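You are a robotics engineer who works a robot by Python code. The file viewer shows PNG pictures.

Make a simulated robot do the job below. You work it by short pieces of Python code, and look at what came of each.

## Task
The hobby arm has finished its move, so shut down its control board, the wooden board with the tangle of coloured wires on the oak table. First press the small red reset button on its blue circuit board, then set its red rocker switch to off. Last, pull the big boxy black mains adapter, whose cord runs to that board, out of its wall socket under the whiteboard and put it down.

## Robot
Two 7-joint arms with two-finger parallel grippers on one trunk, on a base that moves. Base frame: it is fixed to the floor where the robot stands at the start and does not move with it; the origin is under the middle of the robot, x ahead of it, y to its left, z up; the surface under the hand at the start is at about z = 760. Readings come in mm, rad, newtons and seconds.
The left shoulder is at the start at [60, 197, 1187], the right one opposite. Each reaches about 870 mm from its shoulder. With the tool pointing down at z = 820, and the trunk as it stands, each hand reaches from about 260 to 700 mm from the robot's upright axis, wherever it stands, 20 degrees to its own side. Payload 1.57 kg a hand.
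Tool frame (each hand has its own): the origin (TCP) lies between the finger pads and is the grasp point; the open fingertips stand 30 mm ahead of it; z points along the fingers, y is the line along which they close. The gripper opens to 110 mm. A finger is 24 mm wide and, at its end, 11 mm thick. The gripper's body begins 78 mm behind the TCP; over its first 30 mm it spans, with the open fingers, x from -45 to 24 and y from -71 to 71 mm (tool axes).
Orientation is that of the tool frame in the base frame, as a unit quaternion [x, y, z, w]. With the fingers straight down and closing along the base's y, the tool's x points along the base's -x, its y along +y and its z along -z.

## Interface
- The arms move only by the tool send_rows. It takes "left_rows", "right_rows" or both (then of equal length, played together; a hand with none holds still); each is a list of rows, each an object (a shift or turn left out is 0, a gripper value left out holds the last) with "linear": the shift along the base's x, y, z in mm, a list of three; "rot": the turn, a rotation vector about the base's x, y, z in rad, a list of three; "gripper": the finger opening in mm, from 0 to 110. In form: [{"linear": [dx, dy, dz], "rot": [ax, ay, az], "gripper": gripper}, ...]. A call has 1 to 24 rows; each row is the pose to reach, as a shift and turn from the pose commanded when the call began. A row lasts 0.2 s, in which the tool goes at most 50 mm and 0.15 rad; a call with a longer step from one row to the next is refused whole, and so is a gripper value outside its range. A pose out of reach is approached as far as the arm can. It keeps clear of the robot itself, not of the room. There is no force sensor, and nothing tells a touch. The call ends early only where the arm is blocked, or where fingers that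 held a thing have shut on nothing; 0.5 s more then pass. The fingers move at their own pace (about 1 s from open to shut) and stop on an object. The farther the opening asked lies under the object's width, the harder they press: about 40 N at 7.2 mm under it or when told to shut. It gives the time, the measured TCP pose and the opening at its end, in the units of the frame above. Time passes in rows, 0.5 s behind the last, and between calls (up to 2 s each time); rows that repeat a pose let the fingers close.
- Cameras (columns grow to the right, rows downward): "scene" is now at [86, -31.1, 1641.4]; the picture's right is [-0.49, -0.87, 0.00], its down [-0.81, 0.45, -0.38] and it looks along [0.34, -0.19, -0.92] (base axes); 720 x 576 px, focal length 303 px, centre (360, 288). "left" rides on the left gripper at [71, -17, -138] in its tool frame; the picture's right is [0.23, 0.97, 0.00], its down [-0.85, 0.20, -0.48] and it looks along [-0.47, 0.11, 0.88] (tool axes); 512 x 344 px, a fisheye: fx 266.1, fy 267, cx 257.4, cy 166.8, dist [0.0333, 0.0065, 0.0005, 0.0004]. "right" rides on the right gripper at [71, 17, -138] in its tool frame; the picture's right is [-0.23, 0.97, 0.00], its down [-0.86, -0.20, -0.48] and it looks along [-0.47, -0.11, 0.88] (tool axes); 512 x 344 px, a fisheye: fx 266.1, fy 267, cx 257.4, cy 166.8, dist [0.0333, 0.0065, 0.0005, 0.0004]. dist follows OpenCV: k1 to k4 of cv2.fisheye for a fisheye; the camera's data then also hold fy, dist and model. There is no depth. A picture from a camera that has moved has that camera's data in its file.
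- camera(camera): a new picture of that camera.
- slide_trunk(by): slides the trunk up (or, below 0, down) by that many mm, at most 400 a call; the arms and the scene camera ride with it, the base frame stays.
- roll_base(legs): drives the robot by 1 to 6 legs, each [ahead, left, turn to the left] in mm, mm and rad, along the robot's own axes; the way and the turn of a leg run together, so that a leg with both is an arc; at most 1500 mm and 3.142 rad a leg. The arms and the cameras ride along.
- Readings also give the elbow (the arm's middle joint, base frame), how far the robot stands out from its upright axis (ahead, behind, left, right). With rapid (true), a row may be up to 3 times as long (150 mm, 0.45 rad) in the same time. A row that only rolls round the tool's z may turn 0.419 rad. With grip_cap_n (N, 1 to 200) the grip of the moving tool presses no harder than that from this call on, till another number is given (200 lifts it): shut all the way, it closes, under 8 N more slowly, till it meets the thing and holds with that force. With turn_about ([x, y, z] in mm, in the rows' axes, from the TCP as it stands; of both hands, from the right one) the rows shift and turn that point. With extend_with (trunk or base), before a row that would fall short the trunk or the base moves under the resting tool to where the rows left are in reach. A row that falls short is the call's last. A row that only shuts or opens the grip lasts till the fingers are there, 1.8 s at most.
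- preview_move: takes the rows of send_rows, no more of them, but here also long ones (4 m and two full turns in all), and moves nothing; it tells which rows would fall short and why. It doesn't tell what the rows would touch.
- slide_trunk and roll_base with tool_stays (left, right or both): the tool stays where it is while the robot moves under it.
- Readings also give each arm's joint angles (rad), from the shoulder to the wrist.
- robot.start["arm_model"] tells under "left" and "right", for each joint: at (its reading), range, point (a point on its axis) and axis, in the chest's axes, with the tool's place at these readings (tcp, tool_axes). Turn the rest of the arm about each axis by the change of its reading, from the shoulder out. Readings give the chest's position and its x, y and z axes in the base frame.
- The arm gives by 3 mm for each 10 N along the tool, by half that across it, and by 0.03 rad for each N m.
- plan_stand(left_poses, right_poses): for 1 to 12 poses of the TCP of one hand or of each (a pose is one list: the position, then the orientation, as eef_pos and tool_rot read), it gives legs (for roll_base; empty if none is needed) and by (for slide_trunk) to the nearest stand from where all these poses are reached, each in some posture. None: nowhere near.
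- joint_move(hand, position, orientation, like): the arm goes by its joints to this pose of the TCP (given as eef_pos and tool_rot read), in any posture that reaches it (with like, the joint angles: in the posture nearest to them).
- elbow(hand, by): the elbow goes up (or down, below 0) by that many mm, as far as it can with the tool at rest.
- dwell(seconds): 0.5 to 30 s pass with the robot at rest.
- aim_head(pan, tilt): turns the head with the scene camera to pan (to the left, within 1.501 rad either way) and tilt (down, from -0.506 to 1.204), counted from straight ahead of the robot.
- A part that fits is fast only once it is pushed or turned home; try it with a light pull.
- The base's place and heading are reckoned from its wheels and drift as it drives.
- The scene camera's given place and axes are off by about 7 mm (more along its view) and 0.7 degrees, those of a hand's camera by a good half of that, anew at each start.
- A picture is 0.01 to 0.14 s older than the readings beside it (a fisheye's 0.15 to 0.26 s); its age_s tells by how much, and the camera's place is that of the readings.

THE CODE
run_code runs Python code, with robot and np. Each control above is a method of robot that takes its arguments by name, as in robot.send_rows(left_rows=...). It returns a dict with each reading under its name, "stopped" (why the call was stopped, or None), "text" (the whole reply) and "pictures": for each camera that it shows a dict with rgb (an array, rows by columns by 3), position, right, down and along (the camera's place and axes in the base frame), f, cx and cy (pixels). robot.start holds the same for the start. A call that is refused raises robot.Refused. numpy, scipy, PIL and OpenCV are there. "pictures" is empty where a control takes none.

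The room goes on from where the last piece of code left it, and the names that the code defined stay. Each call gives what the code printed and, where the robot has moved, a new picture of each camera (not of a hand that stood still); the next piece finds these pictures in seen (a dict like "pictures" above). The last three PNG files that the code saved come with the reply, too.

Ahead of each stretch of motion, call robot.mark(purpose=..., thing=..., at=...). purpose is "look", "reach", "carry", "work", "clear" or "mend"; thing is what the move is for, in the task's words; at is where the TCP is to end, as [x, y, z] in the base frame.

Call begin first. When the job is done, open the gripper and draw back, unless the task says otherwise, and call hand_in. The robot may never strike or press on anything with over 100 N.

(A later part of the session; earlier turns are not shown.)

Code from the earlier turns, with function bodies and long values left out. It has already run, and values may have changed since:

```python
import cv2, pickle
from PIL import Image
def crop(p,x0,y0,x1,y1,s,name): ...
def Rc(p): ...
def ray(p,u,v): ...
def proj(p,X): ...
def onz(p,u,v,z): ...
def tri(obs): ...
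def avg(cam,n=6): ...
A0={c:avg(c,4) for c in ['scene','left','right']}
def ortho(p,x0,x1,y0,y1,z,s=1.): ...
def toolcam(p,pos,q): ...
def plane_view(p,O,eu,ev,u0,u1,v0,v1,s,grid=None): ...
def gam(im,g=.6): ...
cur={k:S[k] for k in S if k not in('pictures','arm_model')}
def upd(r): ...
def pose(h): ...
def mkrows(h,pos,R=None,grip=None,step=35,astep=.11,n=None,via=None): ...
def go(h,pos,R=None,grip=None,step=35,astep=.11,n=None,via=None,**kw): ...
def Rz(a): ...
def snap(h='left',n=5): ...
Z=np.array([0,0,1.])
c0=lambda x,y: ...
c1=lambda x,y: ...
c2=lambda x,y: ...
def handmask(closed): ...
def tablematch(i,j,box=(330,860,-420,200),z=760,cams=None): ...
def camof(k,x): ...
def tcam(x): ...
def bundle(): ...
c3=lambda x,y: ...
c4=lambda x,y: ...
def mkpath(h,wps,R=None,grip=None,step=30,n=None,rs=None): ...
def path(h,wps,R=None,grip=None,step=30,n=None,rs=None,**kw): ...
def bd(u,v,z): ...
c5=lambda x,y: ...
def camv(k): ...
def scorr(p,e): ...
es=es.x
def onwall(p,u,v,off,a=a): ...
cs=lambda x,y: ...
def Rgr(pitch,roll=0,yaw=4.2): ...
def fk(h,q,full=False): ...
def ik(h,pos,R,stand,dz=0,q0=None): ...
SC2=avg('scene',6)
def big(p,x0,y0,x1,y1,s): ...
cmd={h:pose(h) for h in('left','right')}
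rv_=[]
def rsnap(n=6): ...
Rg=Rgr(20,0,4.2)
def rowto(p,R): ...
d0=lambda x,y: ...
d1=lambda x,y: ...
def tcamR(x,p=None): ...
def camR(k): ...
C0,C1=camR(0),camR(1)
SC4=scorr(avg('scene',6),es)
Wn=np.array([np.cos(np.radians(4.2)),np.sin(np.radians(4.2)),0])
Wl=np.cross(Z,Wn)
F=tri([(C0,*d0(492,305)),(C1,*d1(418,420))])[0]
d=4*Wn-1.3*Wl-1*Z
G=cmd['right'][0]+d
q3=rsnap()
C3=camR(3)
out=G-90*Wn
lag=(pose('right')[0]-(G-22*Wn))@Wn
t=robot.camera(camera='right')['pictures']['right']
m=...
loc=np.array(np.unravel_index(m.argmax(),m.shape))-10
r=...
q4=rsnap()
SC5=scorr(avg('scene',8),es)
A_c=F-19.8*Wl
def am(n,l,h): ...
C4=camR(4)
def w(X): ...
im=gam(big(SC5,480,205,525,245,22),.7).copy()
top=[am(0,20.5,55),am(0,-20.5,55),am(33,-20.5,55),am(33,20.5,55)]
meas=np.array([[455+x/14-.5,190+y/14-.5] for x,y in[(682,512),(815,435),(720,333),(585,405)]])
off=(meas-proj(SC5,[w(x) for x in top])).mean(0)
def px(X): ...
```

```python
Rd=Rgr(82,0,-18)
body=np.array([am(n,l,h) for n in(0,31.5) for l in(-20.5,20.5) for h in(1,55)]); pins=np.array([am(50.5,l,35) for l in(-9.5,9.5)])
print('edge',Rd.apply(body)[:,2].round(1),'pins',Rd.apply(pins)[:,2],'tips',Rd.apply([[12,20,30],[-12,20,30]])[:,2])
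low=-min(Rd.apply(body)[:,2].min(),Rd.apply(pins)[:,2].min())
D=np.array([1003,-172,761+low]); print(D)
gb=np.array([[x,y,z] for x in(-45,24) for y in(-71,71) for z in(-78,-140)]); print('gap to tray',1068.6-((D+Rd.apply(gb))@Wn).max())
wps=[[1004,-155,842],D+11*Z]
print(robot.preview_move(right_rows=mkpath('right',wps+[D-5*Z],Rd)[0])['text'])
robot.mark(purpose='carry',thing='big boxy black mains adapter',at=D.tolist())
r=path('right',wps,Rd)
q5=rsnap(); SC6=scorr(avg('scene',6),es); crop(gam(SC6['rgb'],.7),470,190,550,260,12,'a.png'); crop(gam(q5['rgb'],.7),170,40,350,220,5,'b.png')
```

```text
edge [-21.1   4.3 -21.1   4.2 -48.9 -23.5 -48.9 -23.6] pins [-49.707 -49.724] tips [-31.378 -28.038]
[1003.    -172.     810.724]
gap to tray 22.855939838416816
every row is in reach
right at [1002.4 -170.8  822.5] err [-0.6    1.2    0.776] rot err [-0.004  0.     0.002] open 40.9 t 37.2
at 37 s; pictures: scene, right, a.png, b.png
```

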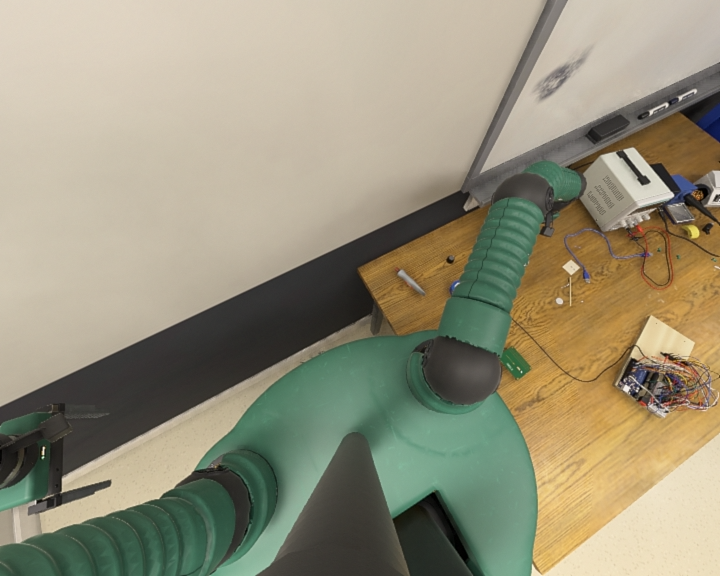

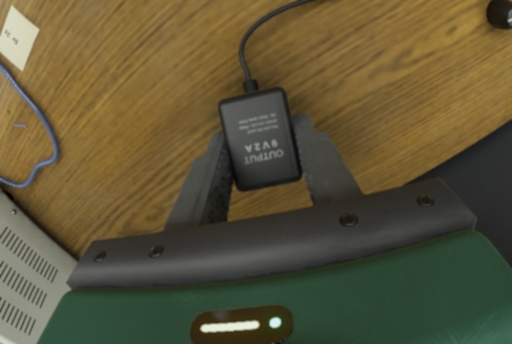

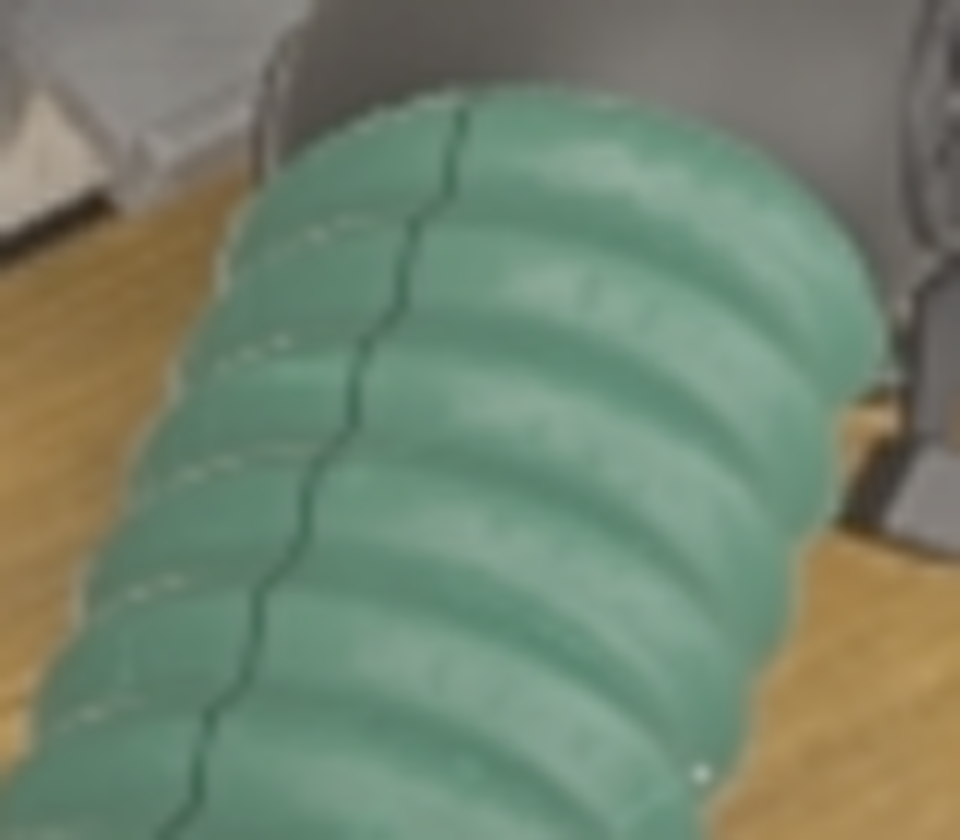

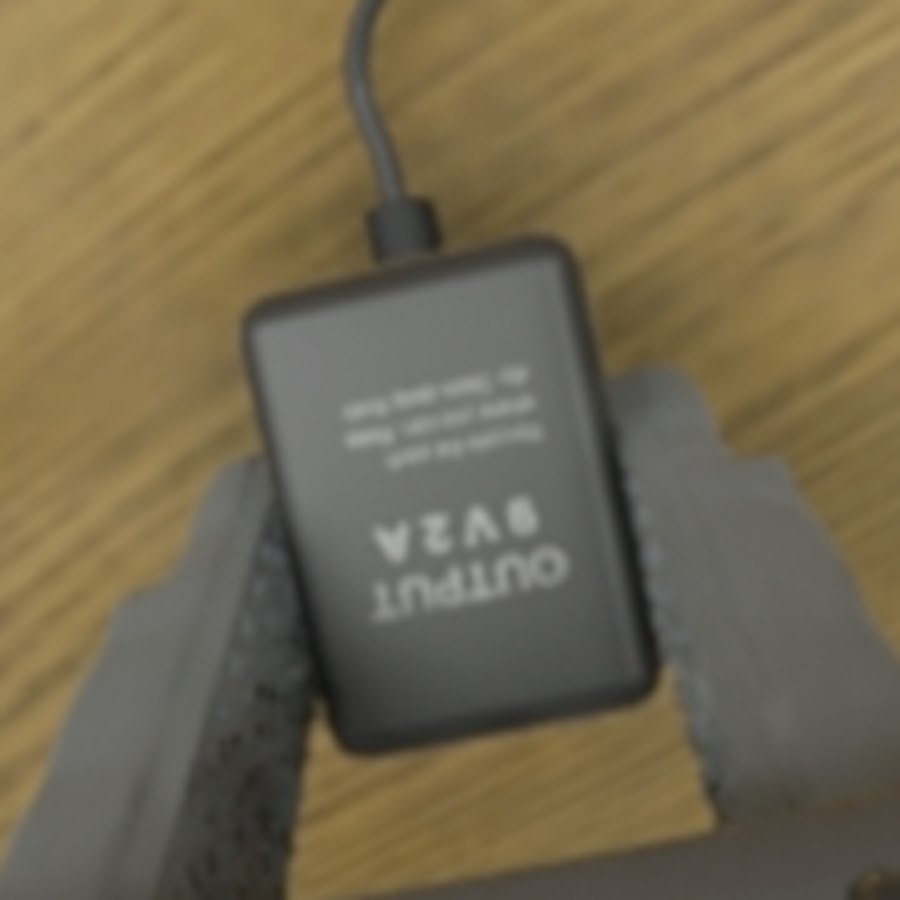

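```python
def labelshift(p,ref):
    a=cv2.cvtColor(ref['rgb'],cv2.COLOR_RGB2GRAY)[112:176,234:292].astype(np.float32); b=cv2.cvtColor(p['rgb'],cv2.COLOR_RGB2GRAY)[112:176,234:292].astype(np.float32)
    hp=lambda g:g-cv2.GaussianBlur(g,(0,0),4)
    return np.array(cv2.phaseCorrelate(hp(a),hp(b),cv2.createHanningWindow(a.shape[::-1],cv2.CV_32F))[0])
robot.mark(purpose='carry',thing='big boxy black mains adapter',at=[D[0],D[1],808])
r=go('right',[D[0],D[1],807],Rd,n=4)
q6=rsnap(); print(labelshift(q6,q5)); crop(gam(q6['rgb'],.7),170,40,350,220,5,'b.png')
```

```text
right at [1003.4 -173.   813. ] err [ 0.4 -1.   6. ] rot err [-0.     0.002  0.004] open 40.9 t 38.4
[-0.043  0.063]
at 38 s; pictures: scene, right, b.png
```

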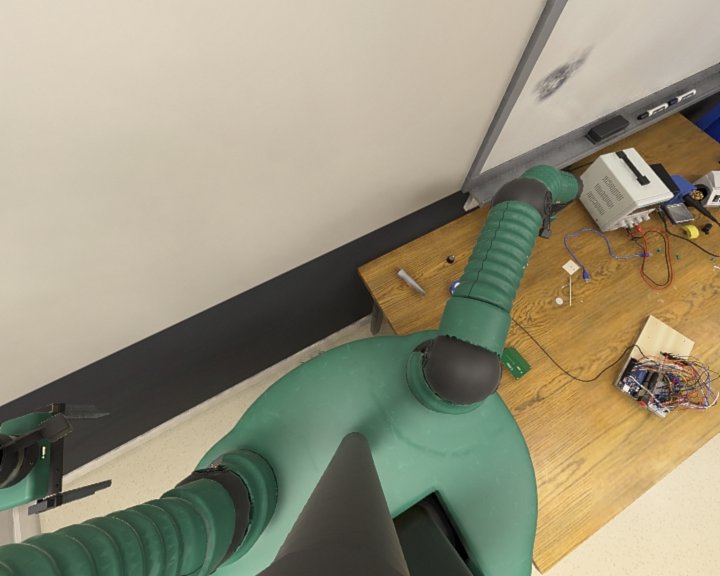

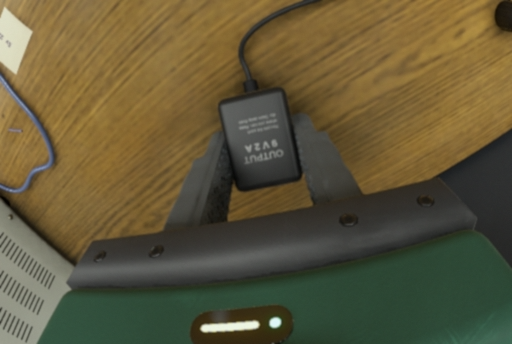

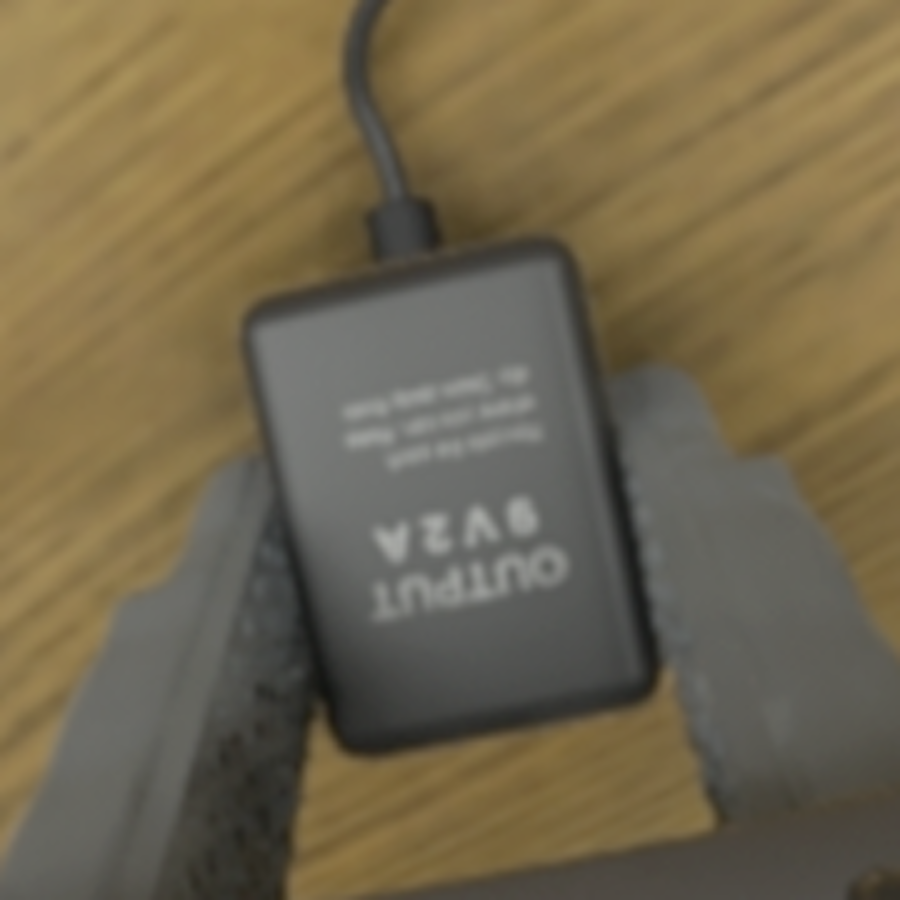

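```python
robot.mark(purpose='clear',thing='big boxy black mains adapter',at=[D[0],D[1],811.5])
r=upd(robot.send_rows(right_rows=[{'linear':[0,0,4.5]},{'linear':[0,0,4.5],'gripper':75}])); cmd['right']=(cmd['right'][0]+4.5*Z,Rd)
print(r['stopped'],cur['right_eef_pos'],cur['right_opening'])
q7=rsnap(); print(labelshift(q7,q5)); crop(gam(q7['rgb'],.7),170,40,350,220,5,'b.png')
```

```text
None [1003.5, -172.1, 810.4] 75.2
[1.894 3.907]
at 39 s; pictures: scene, right, b.png
```

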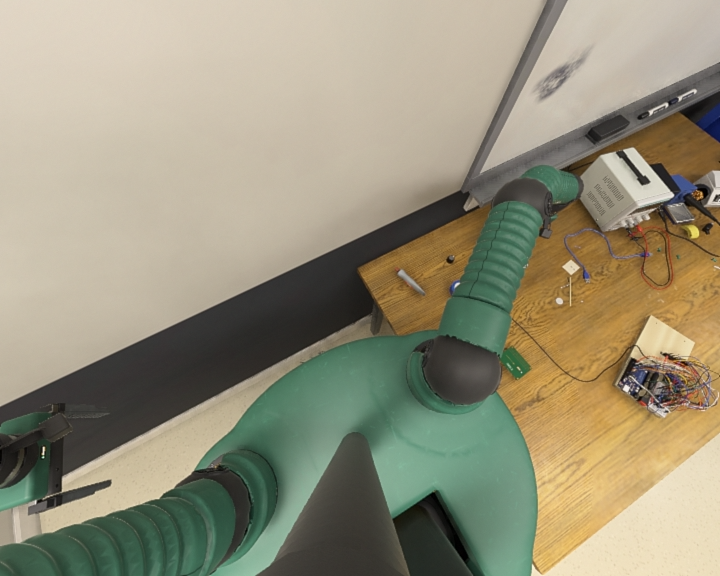

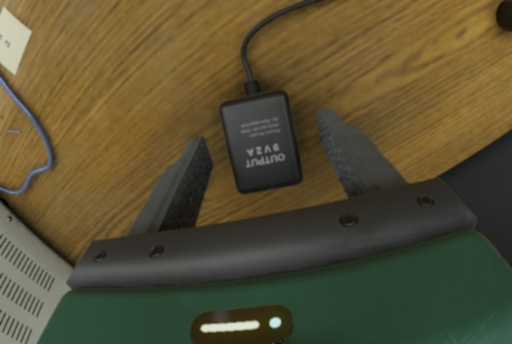

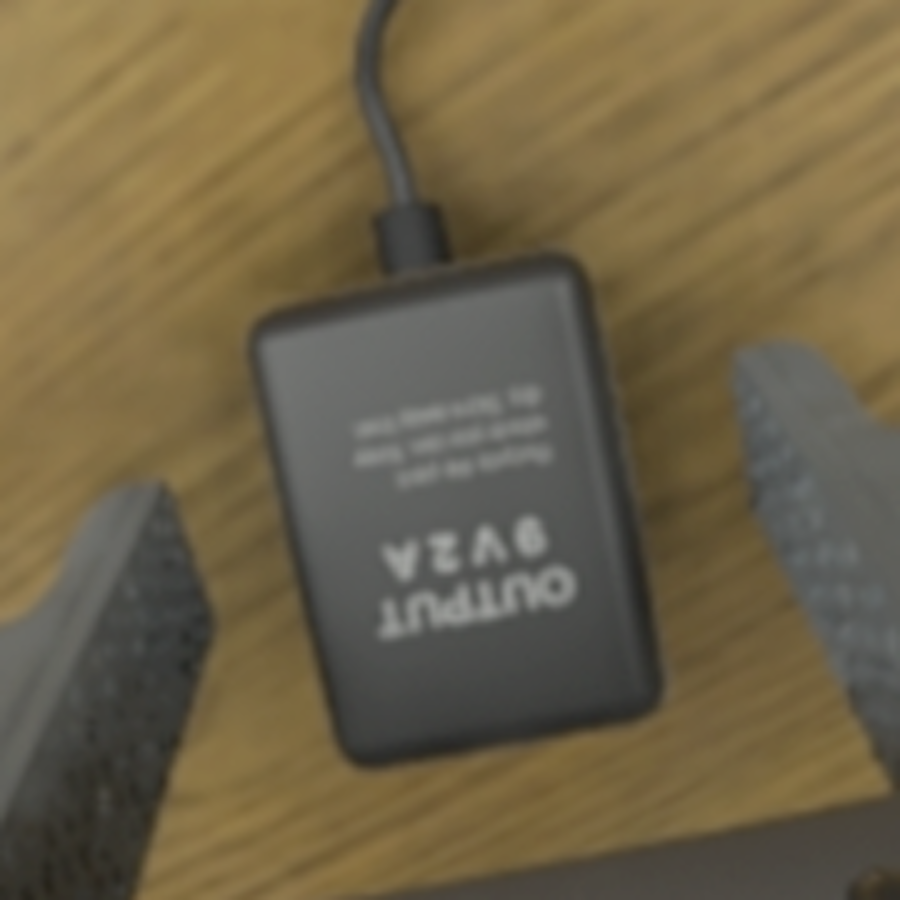

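```python
p0=cmd['right'][0]; zt=Rd.apply([0,0,1]); end=np.array([830,-110,985.])
robot.mark(purpose='clear',thing='big boxy black mains adapter',at=end.tolist())
r=path('right',[p0-75*zt,end],Rd,110,step=36)
q8=rsnap(); SC7=scorr(avg('scene',8),es)
Image.fromarray(np.hstack([ortho(scorr(SC2,es),350,1200,-550,380,762,.95),ortho(SC7,335,1185,-552,378,762,.95)])).save('a.png')
Image.fromarray(np.hstack([ortho(scorr(A0['scene'],es),390,530,-270,-130,780,5),ortho(SC7,375,515,-272,-132,780,5)])).save('b.png')
```

```text
right at [ 829.5 -109.4  986.9] err [-0.5  0.6  1.9] rot err [0.    0.004 0.002] open 110.1 t 41.8
at 42 s; pictures: scene, right, a.png, b.png
```

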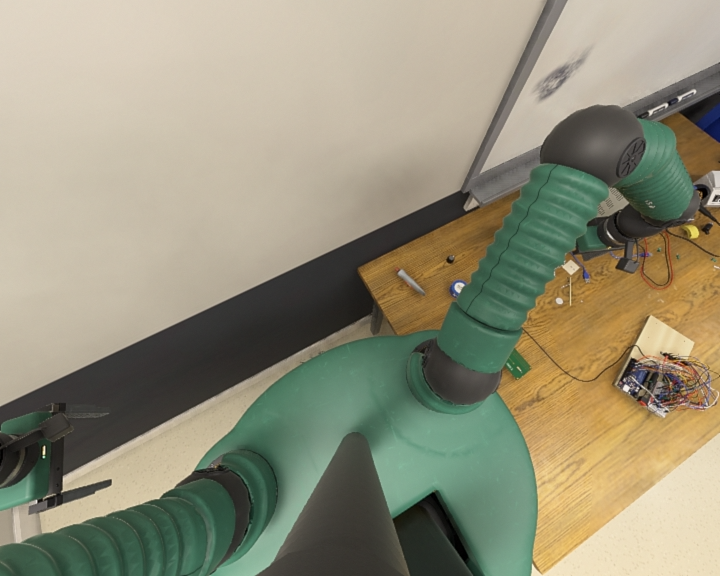

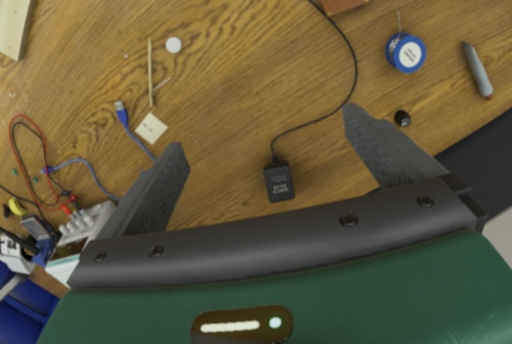

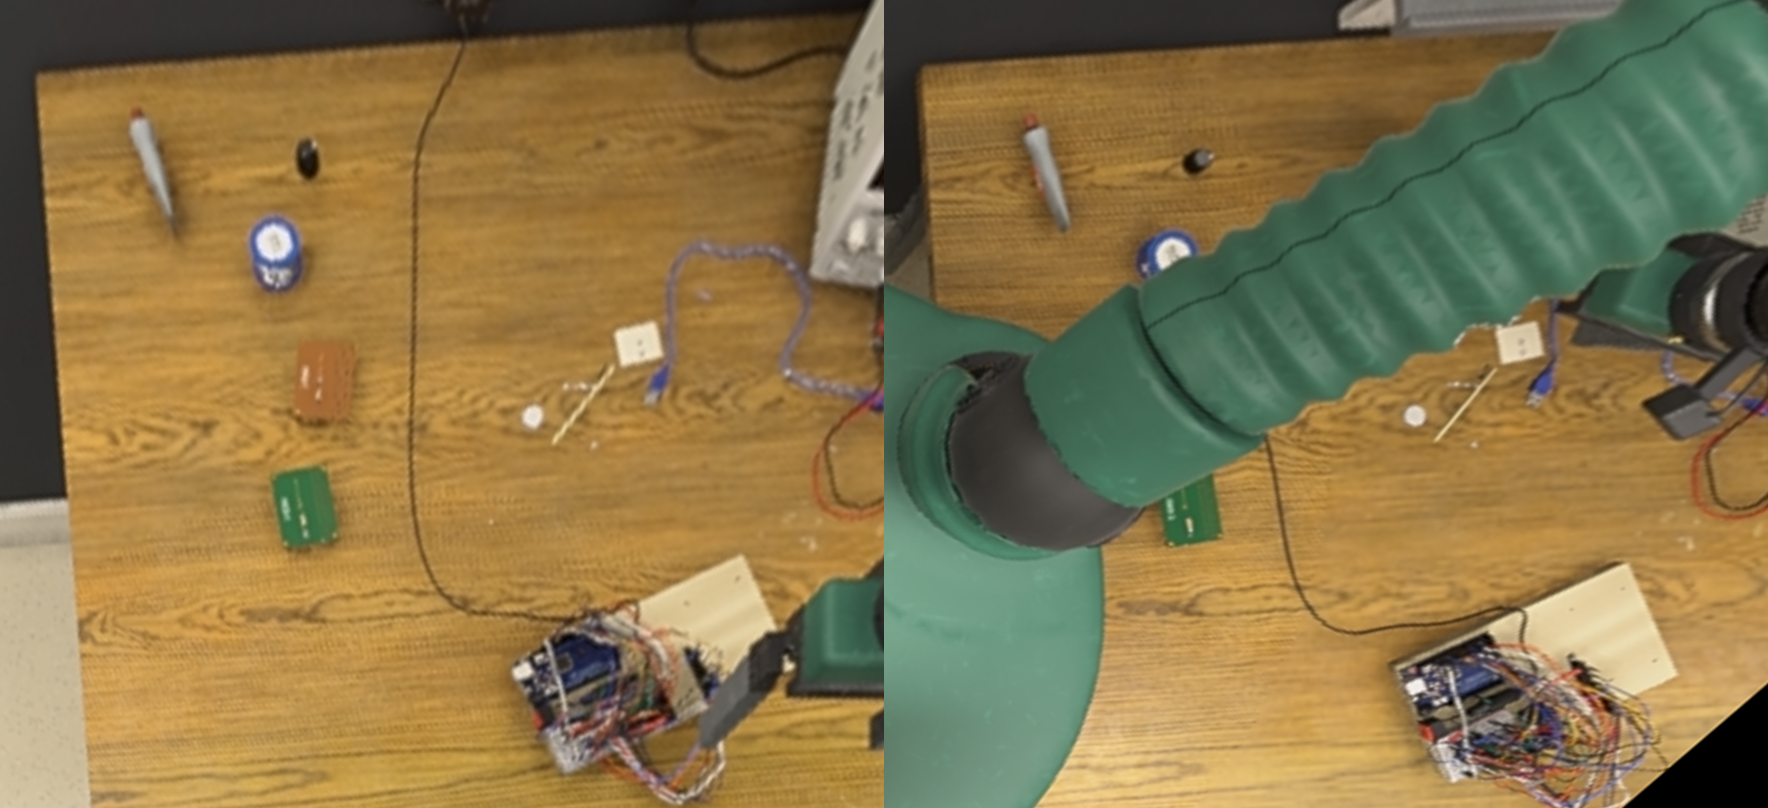

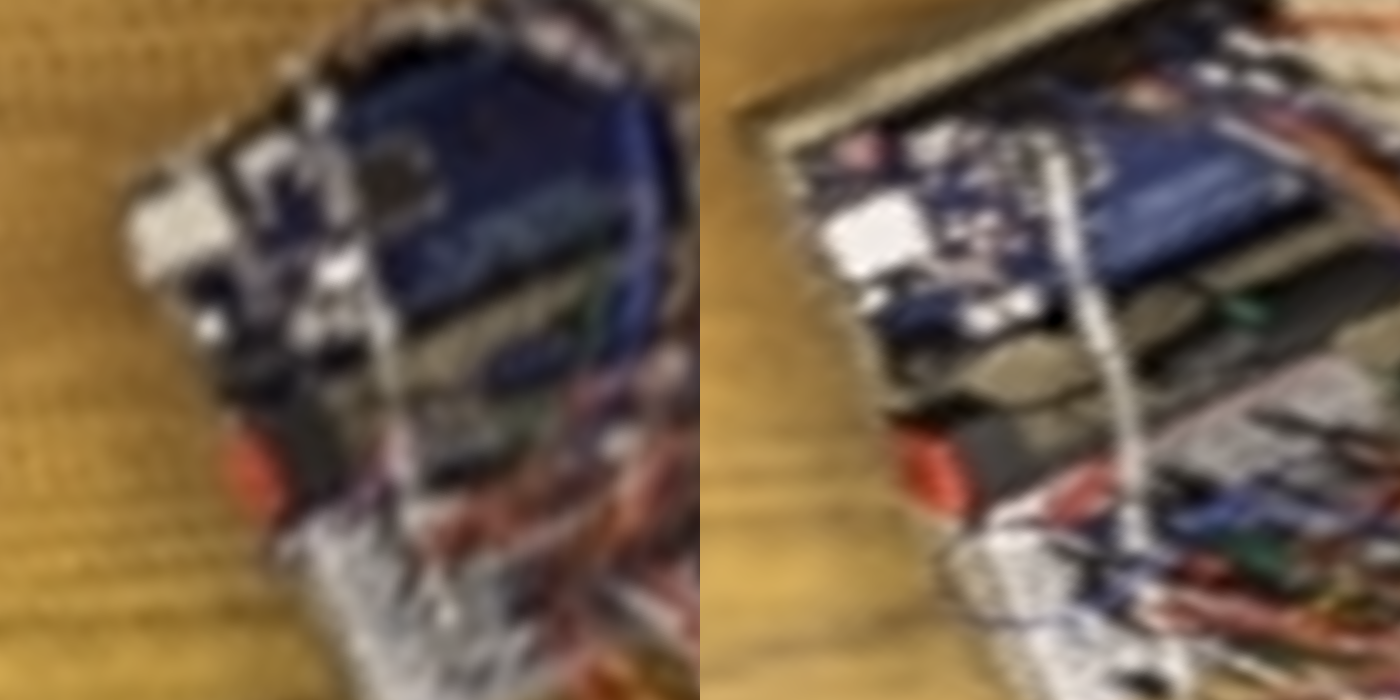

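```python
C8=camR(len(rv_)-1)
Image.fromarray(np.hstack([ortho(p,720,1120,-340,160,762,1.7) for p in(C0,C8)])).save('a.png')
```

```text
at 42 s; pictures: a.png
```

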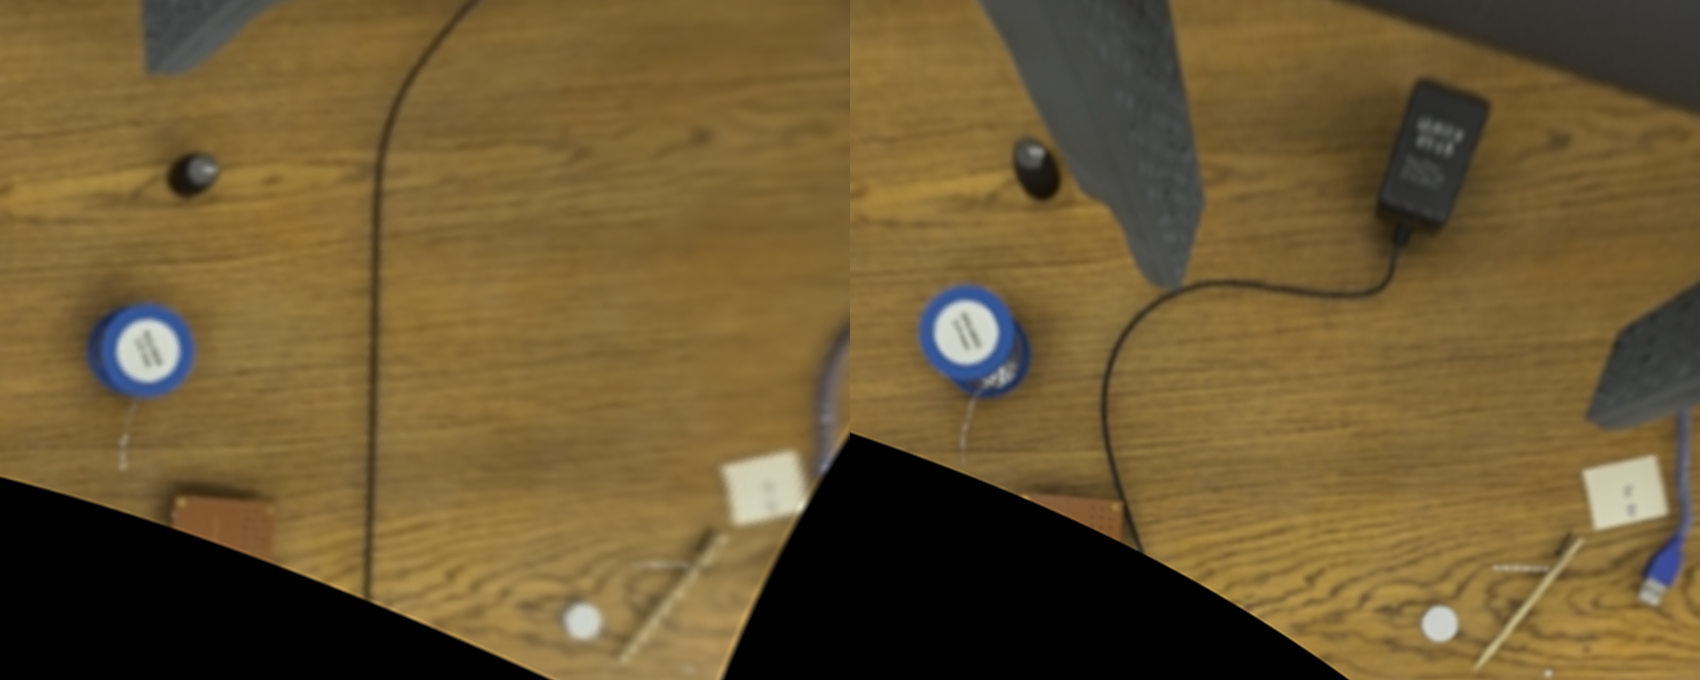

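Request:
hand_in()

```text
Handed in.
```

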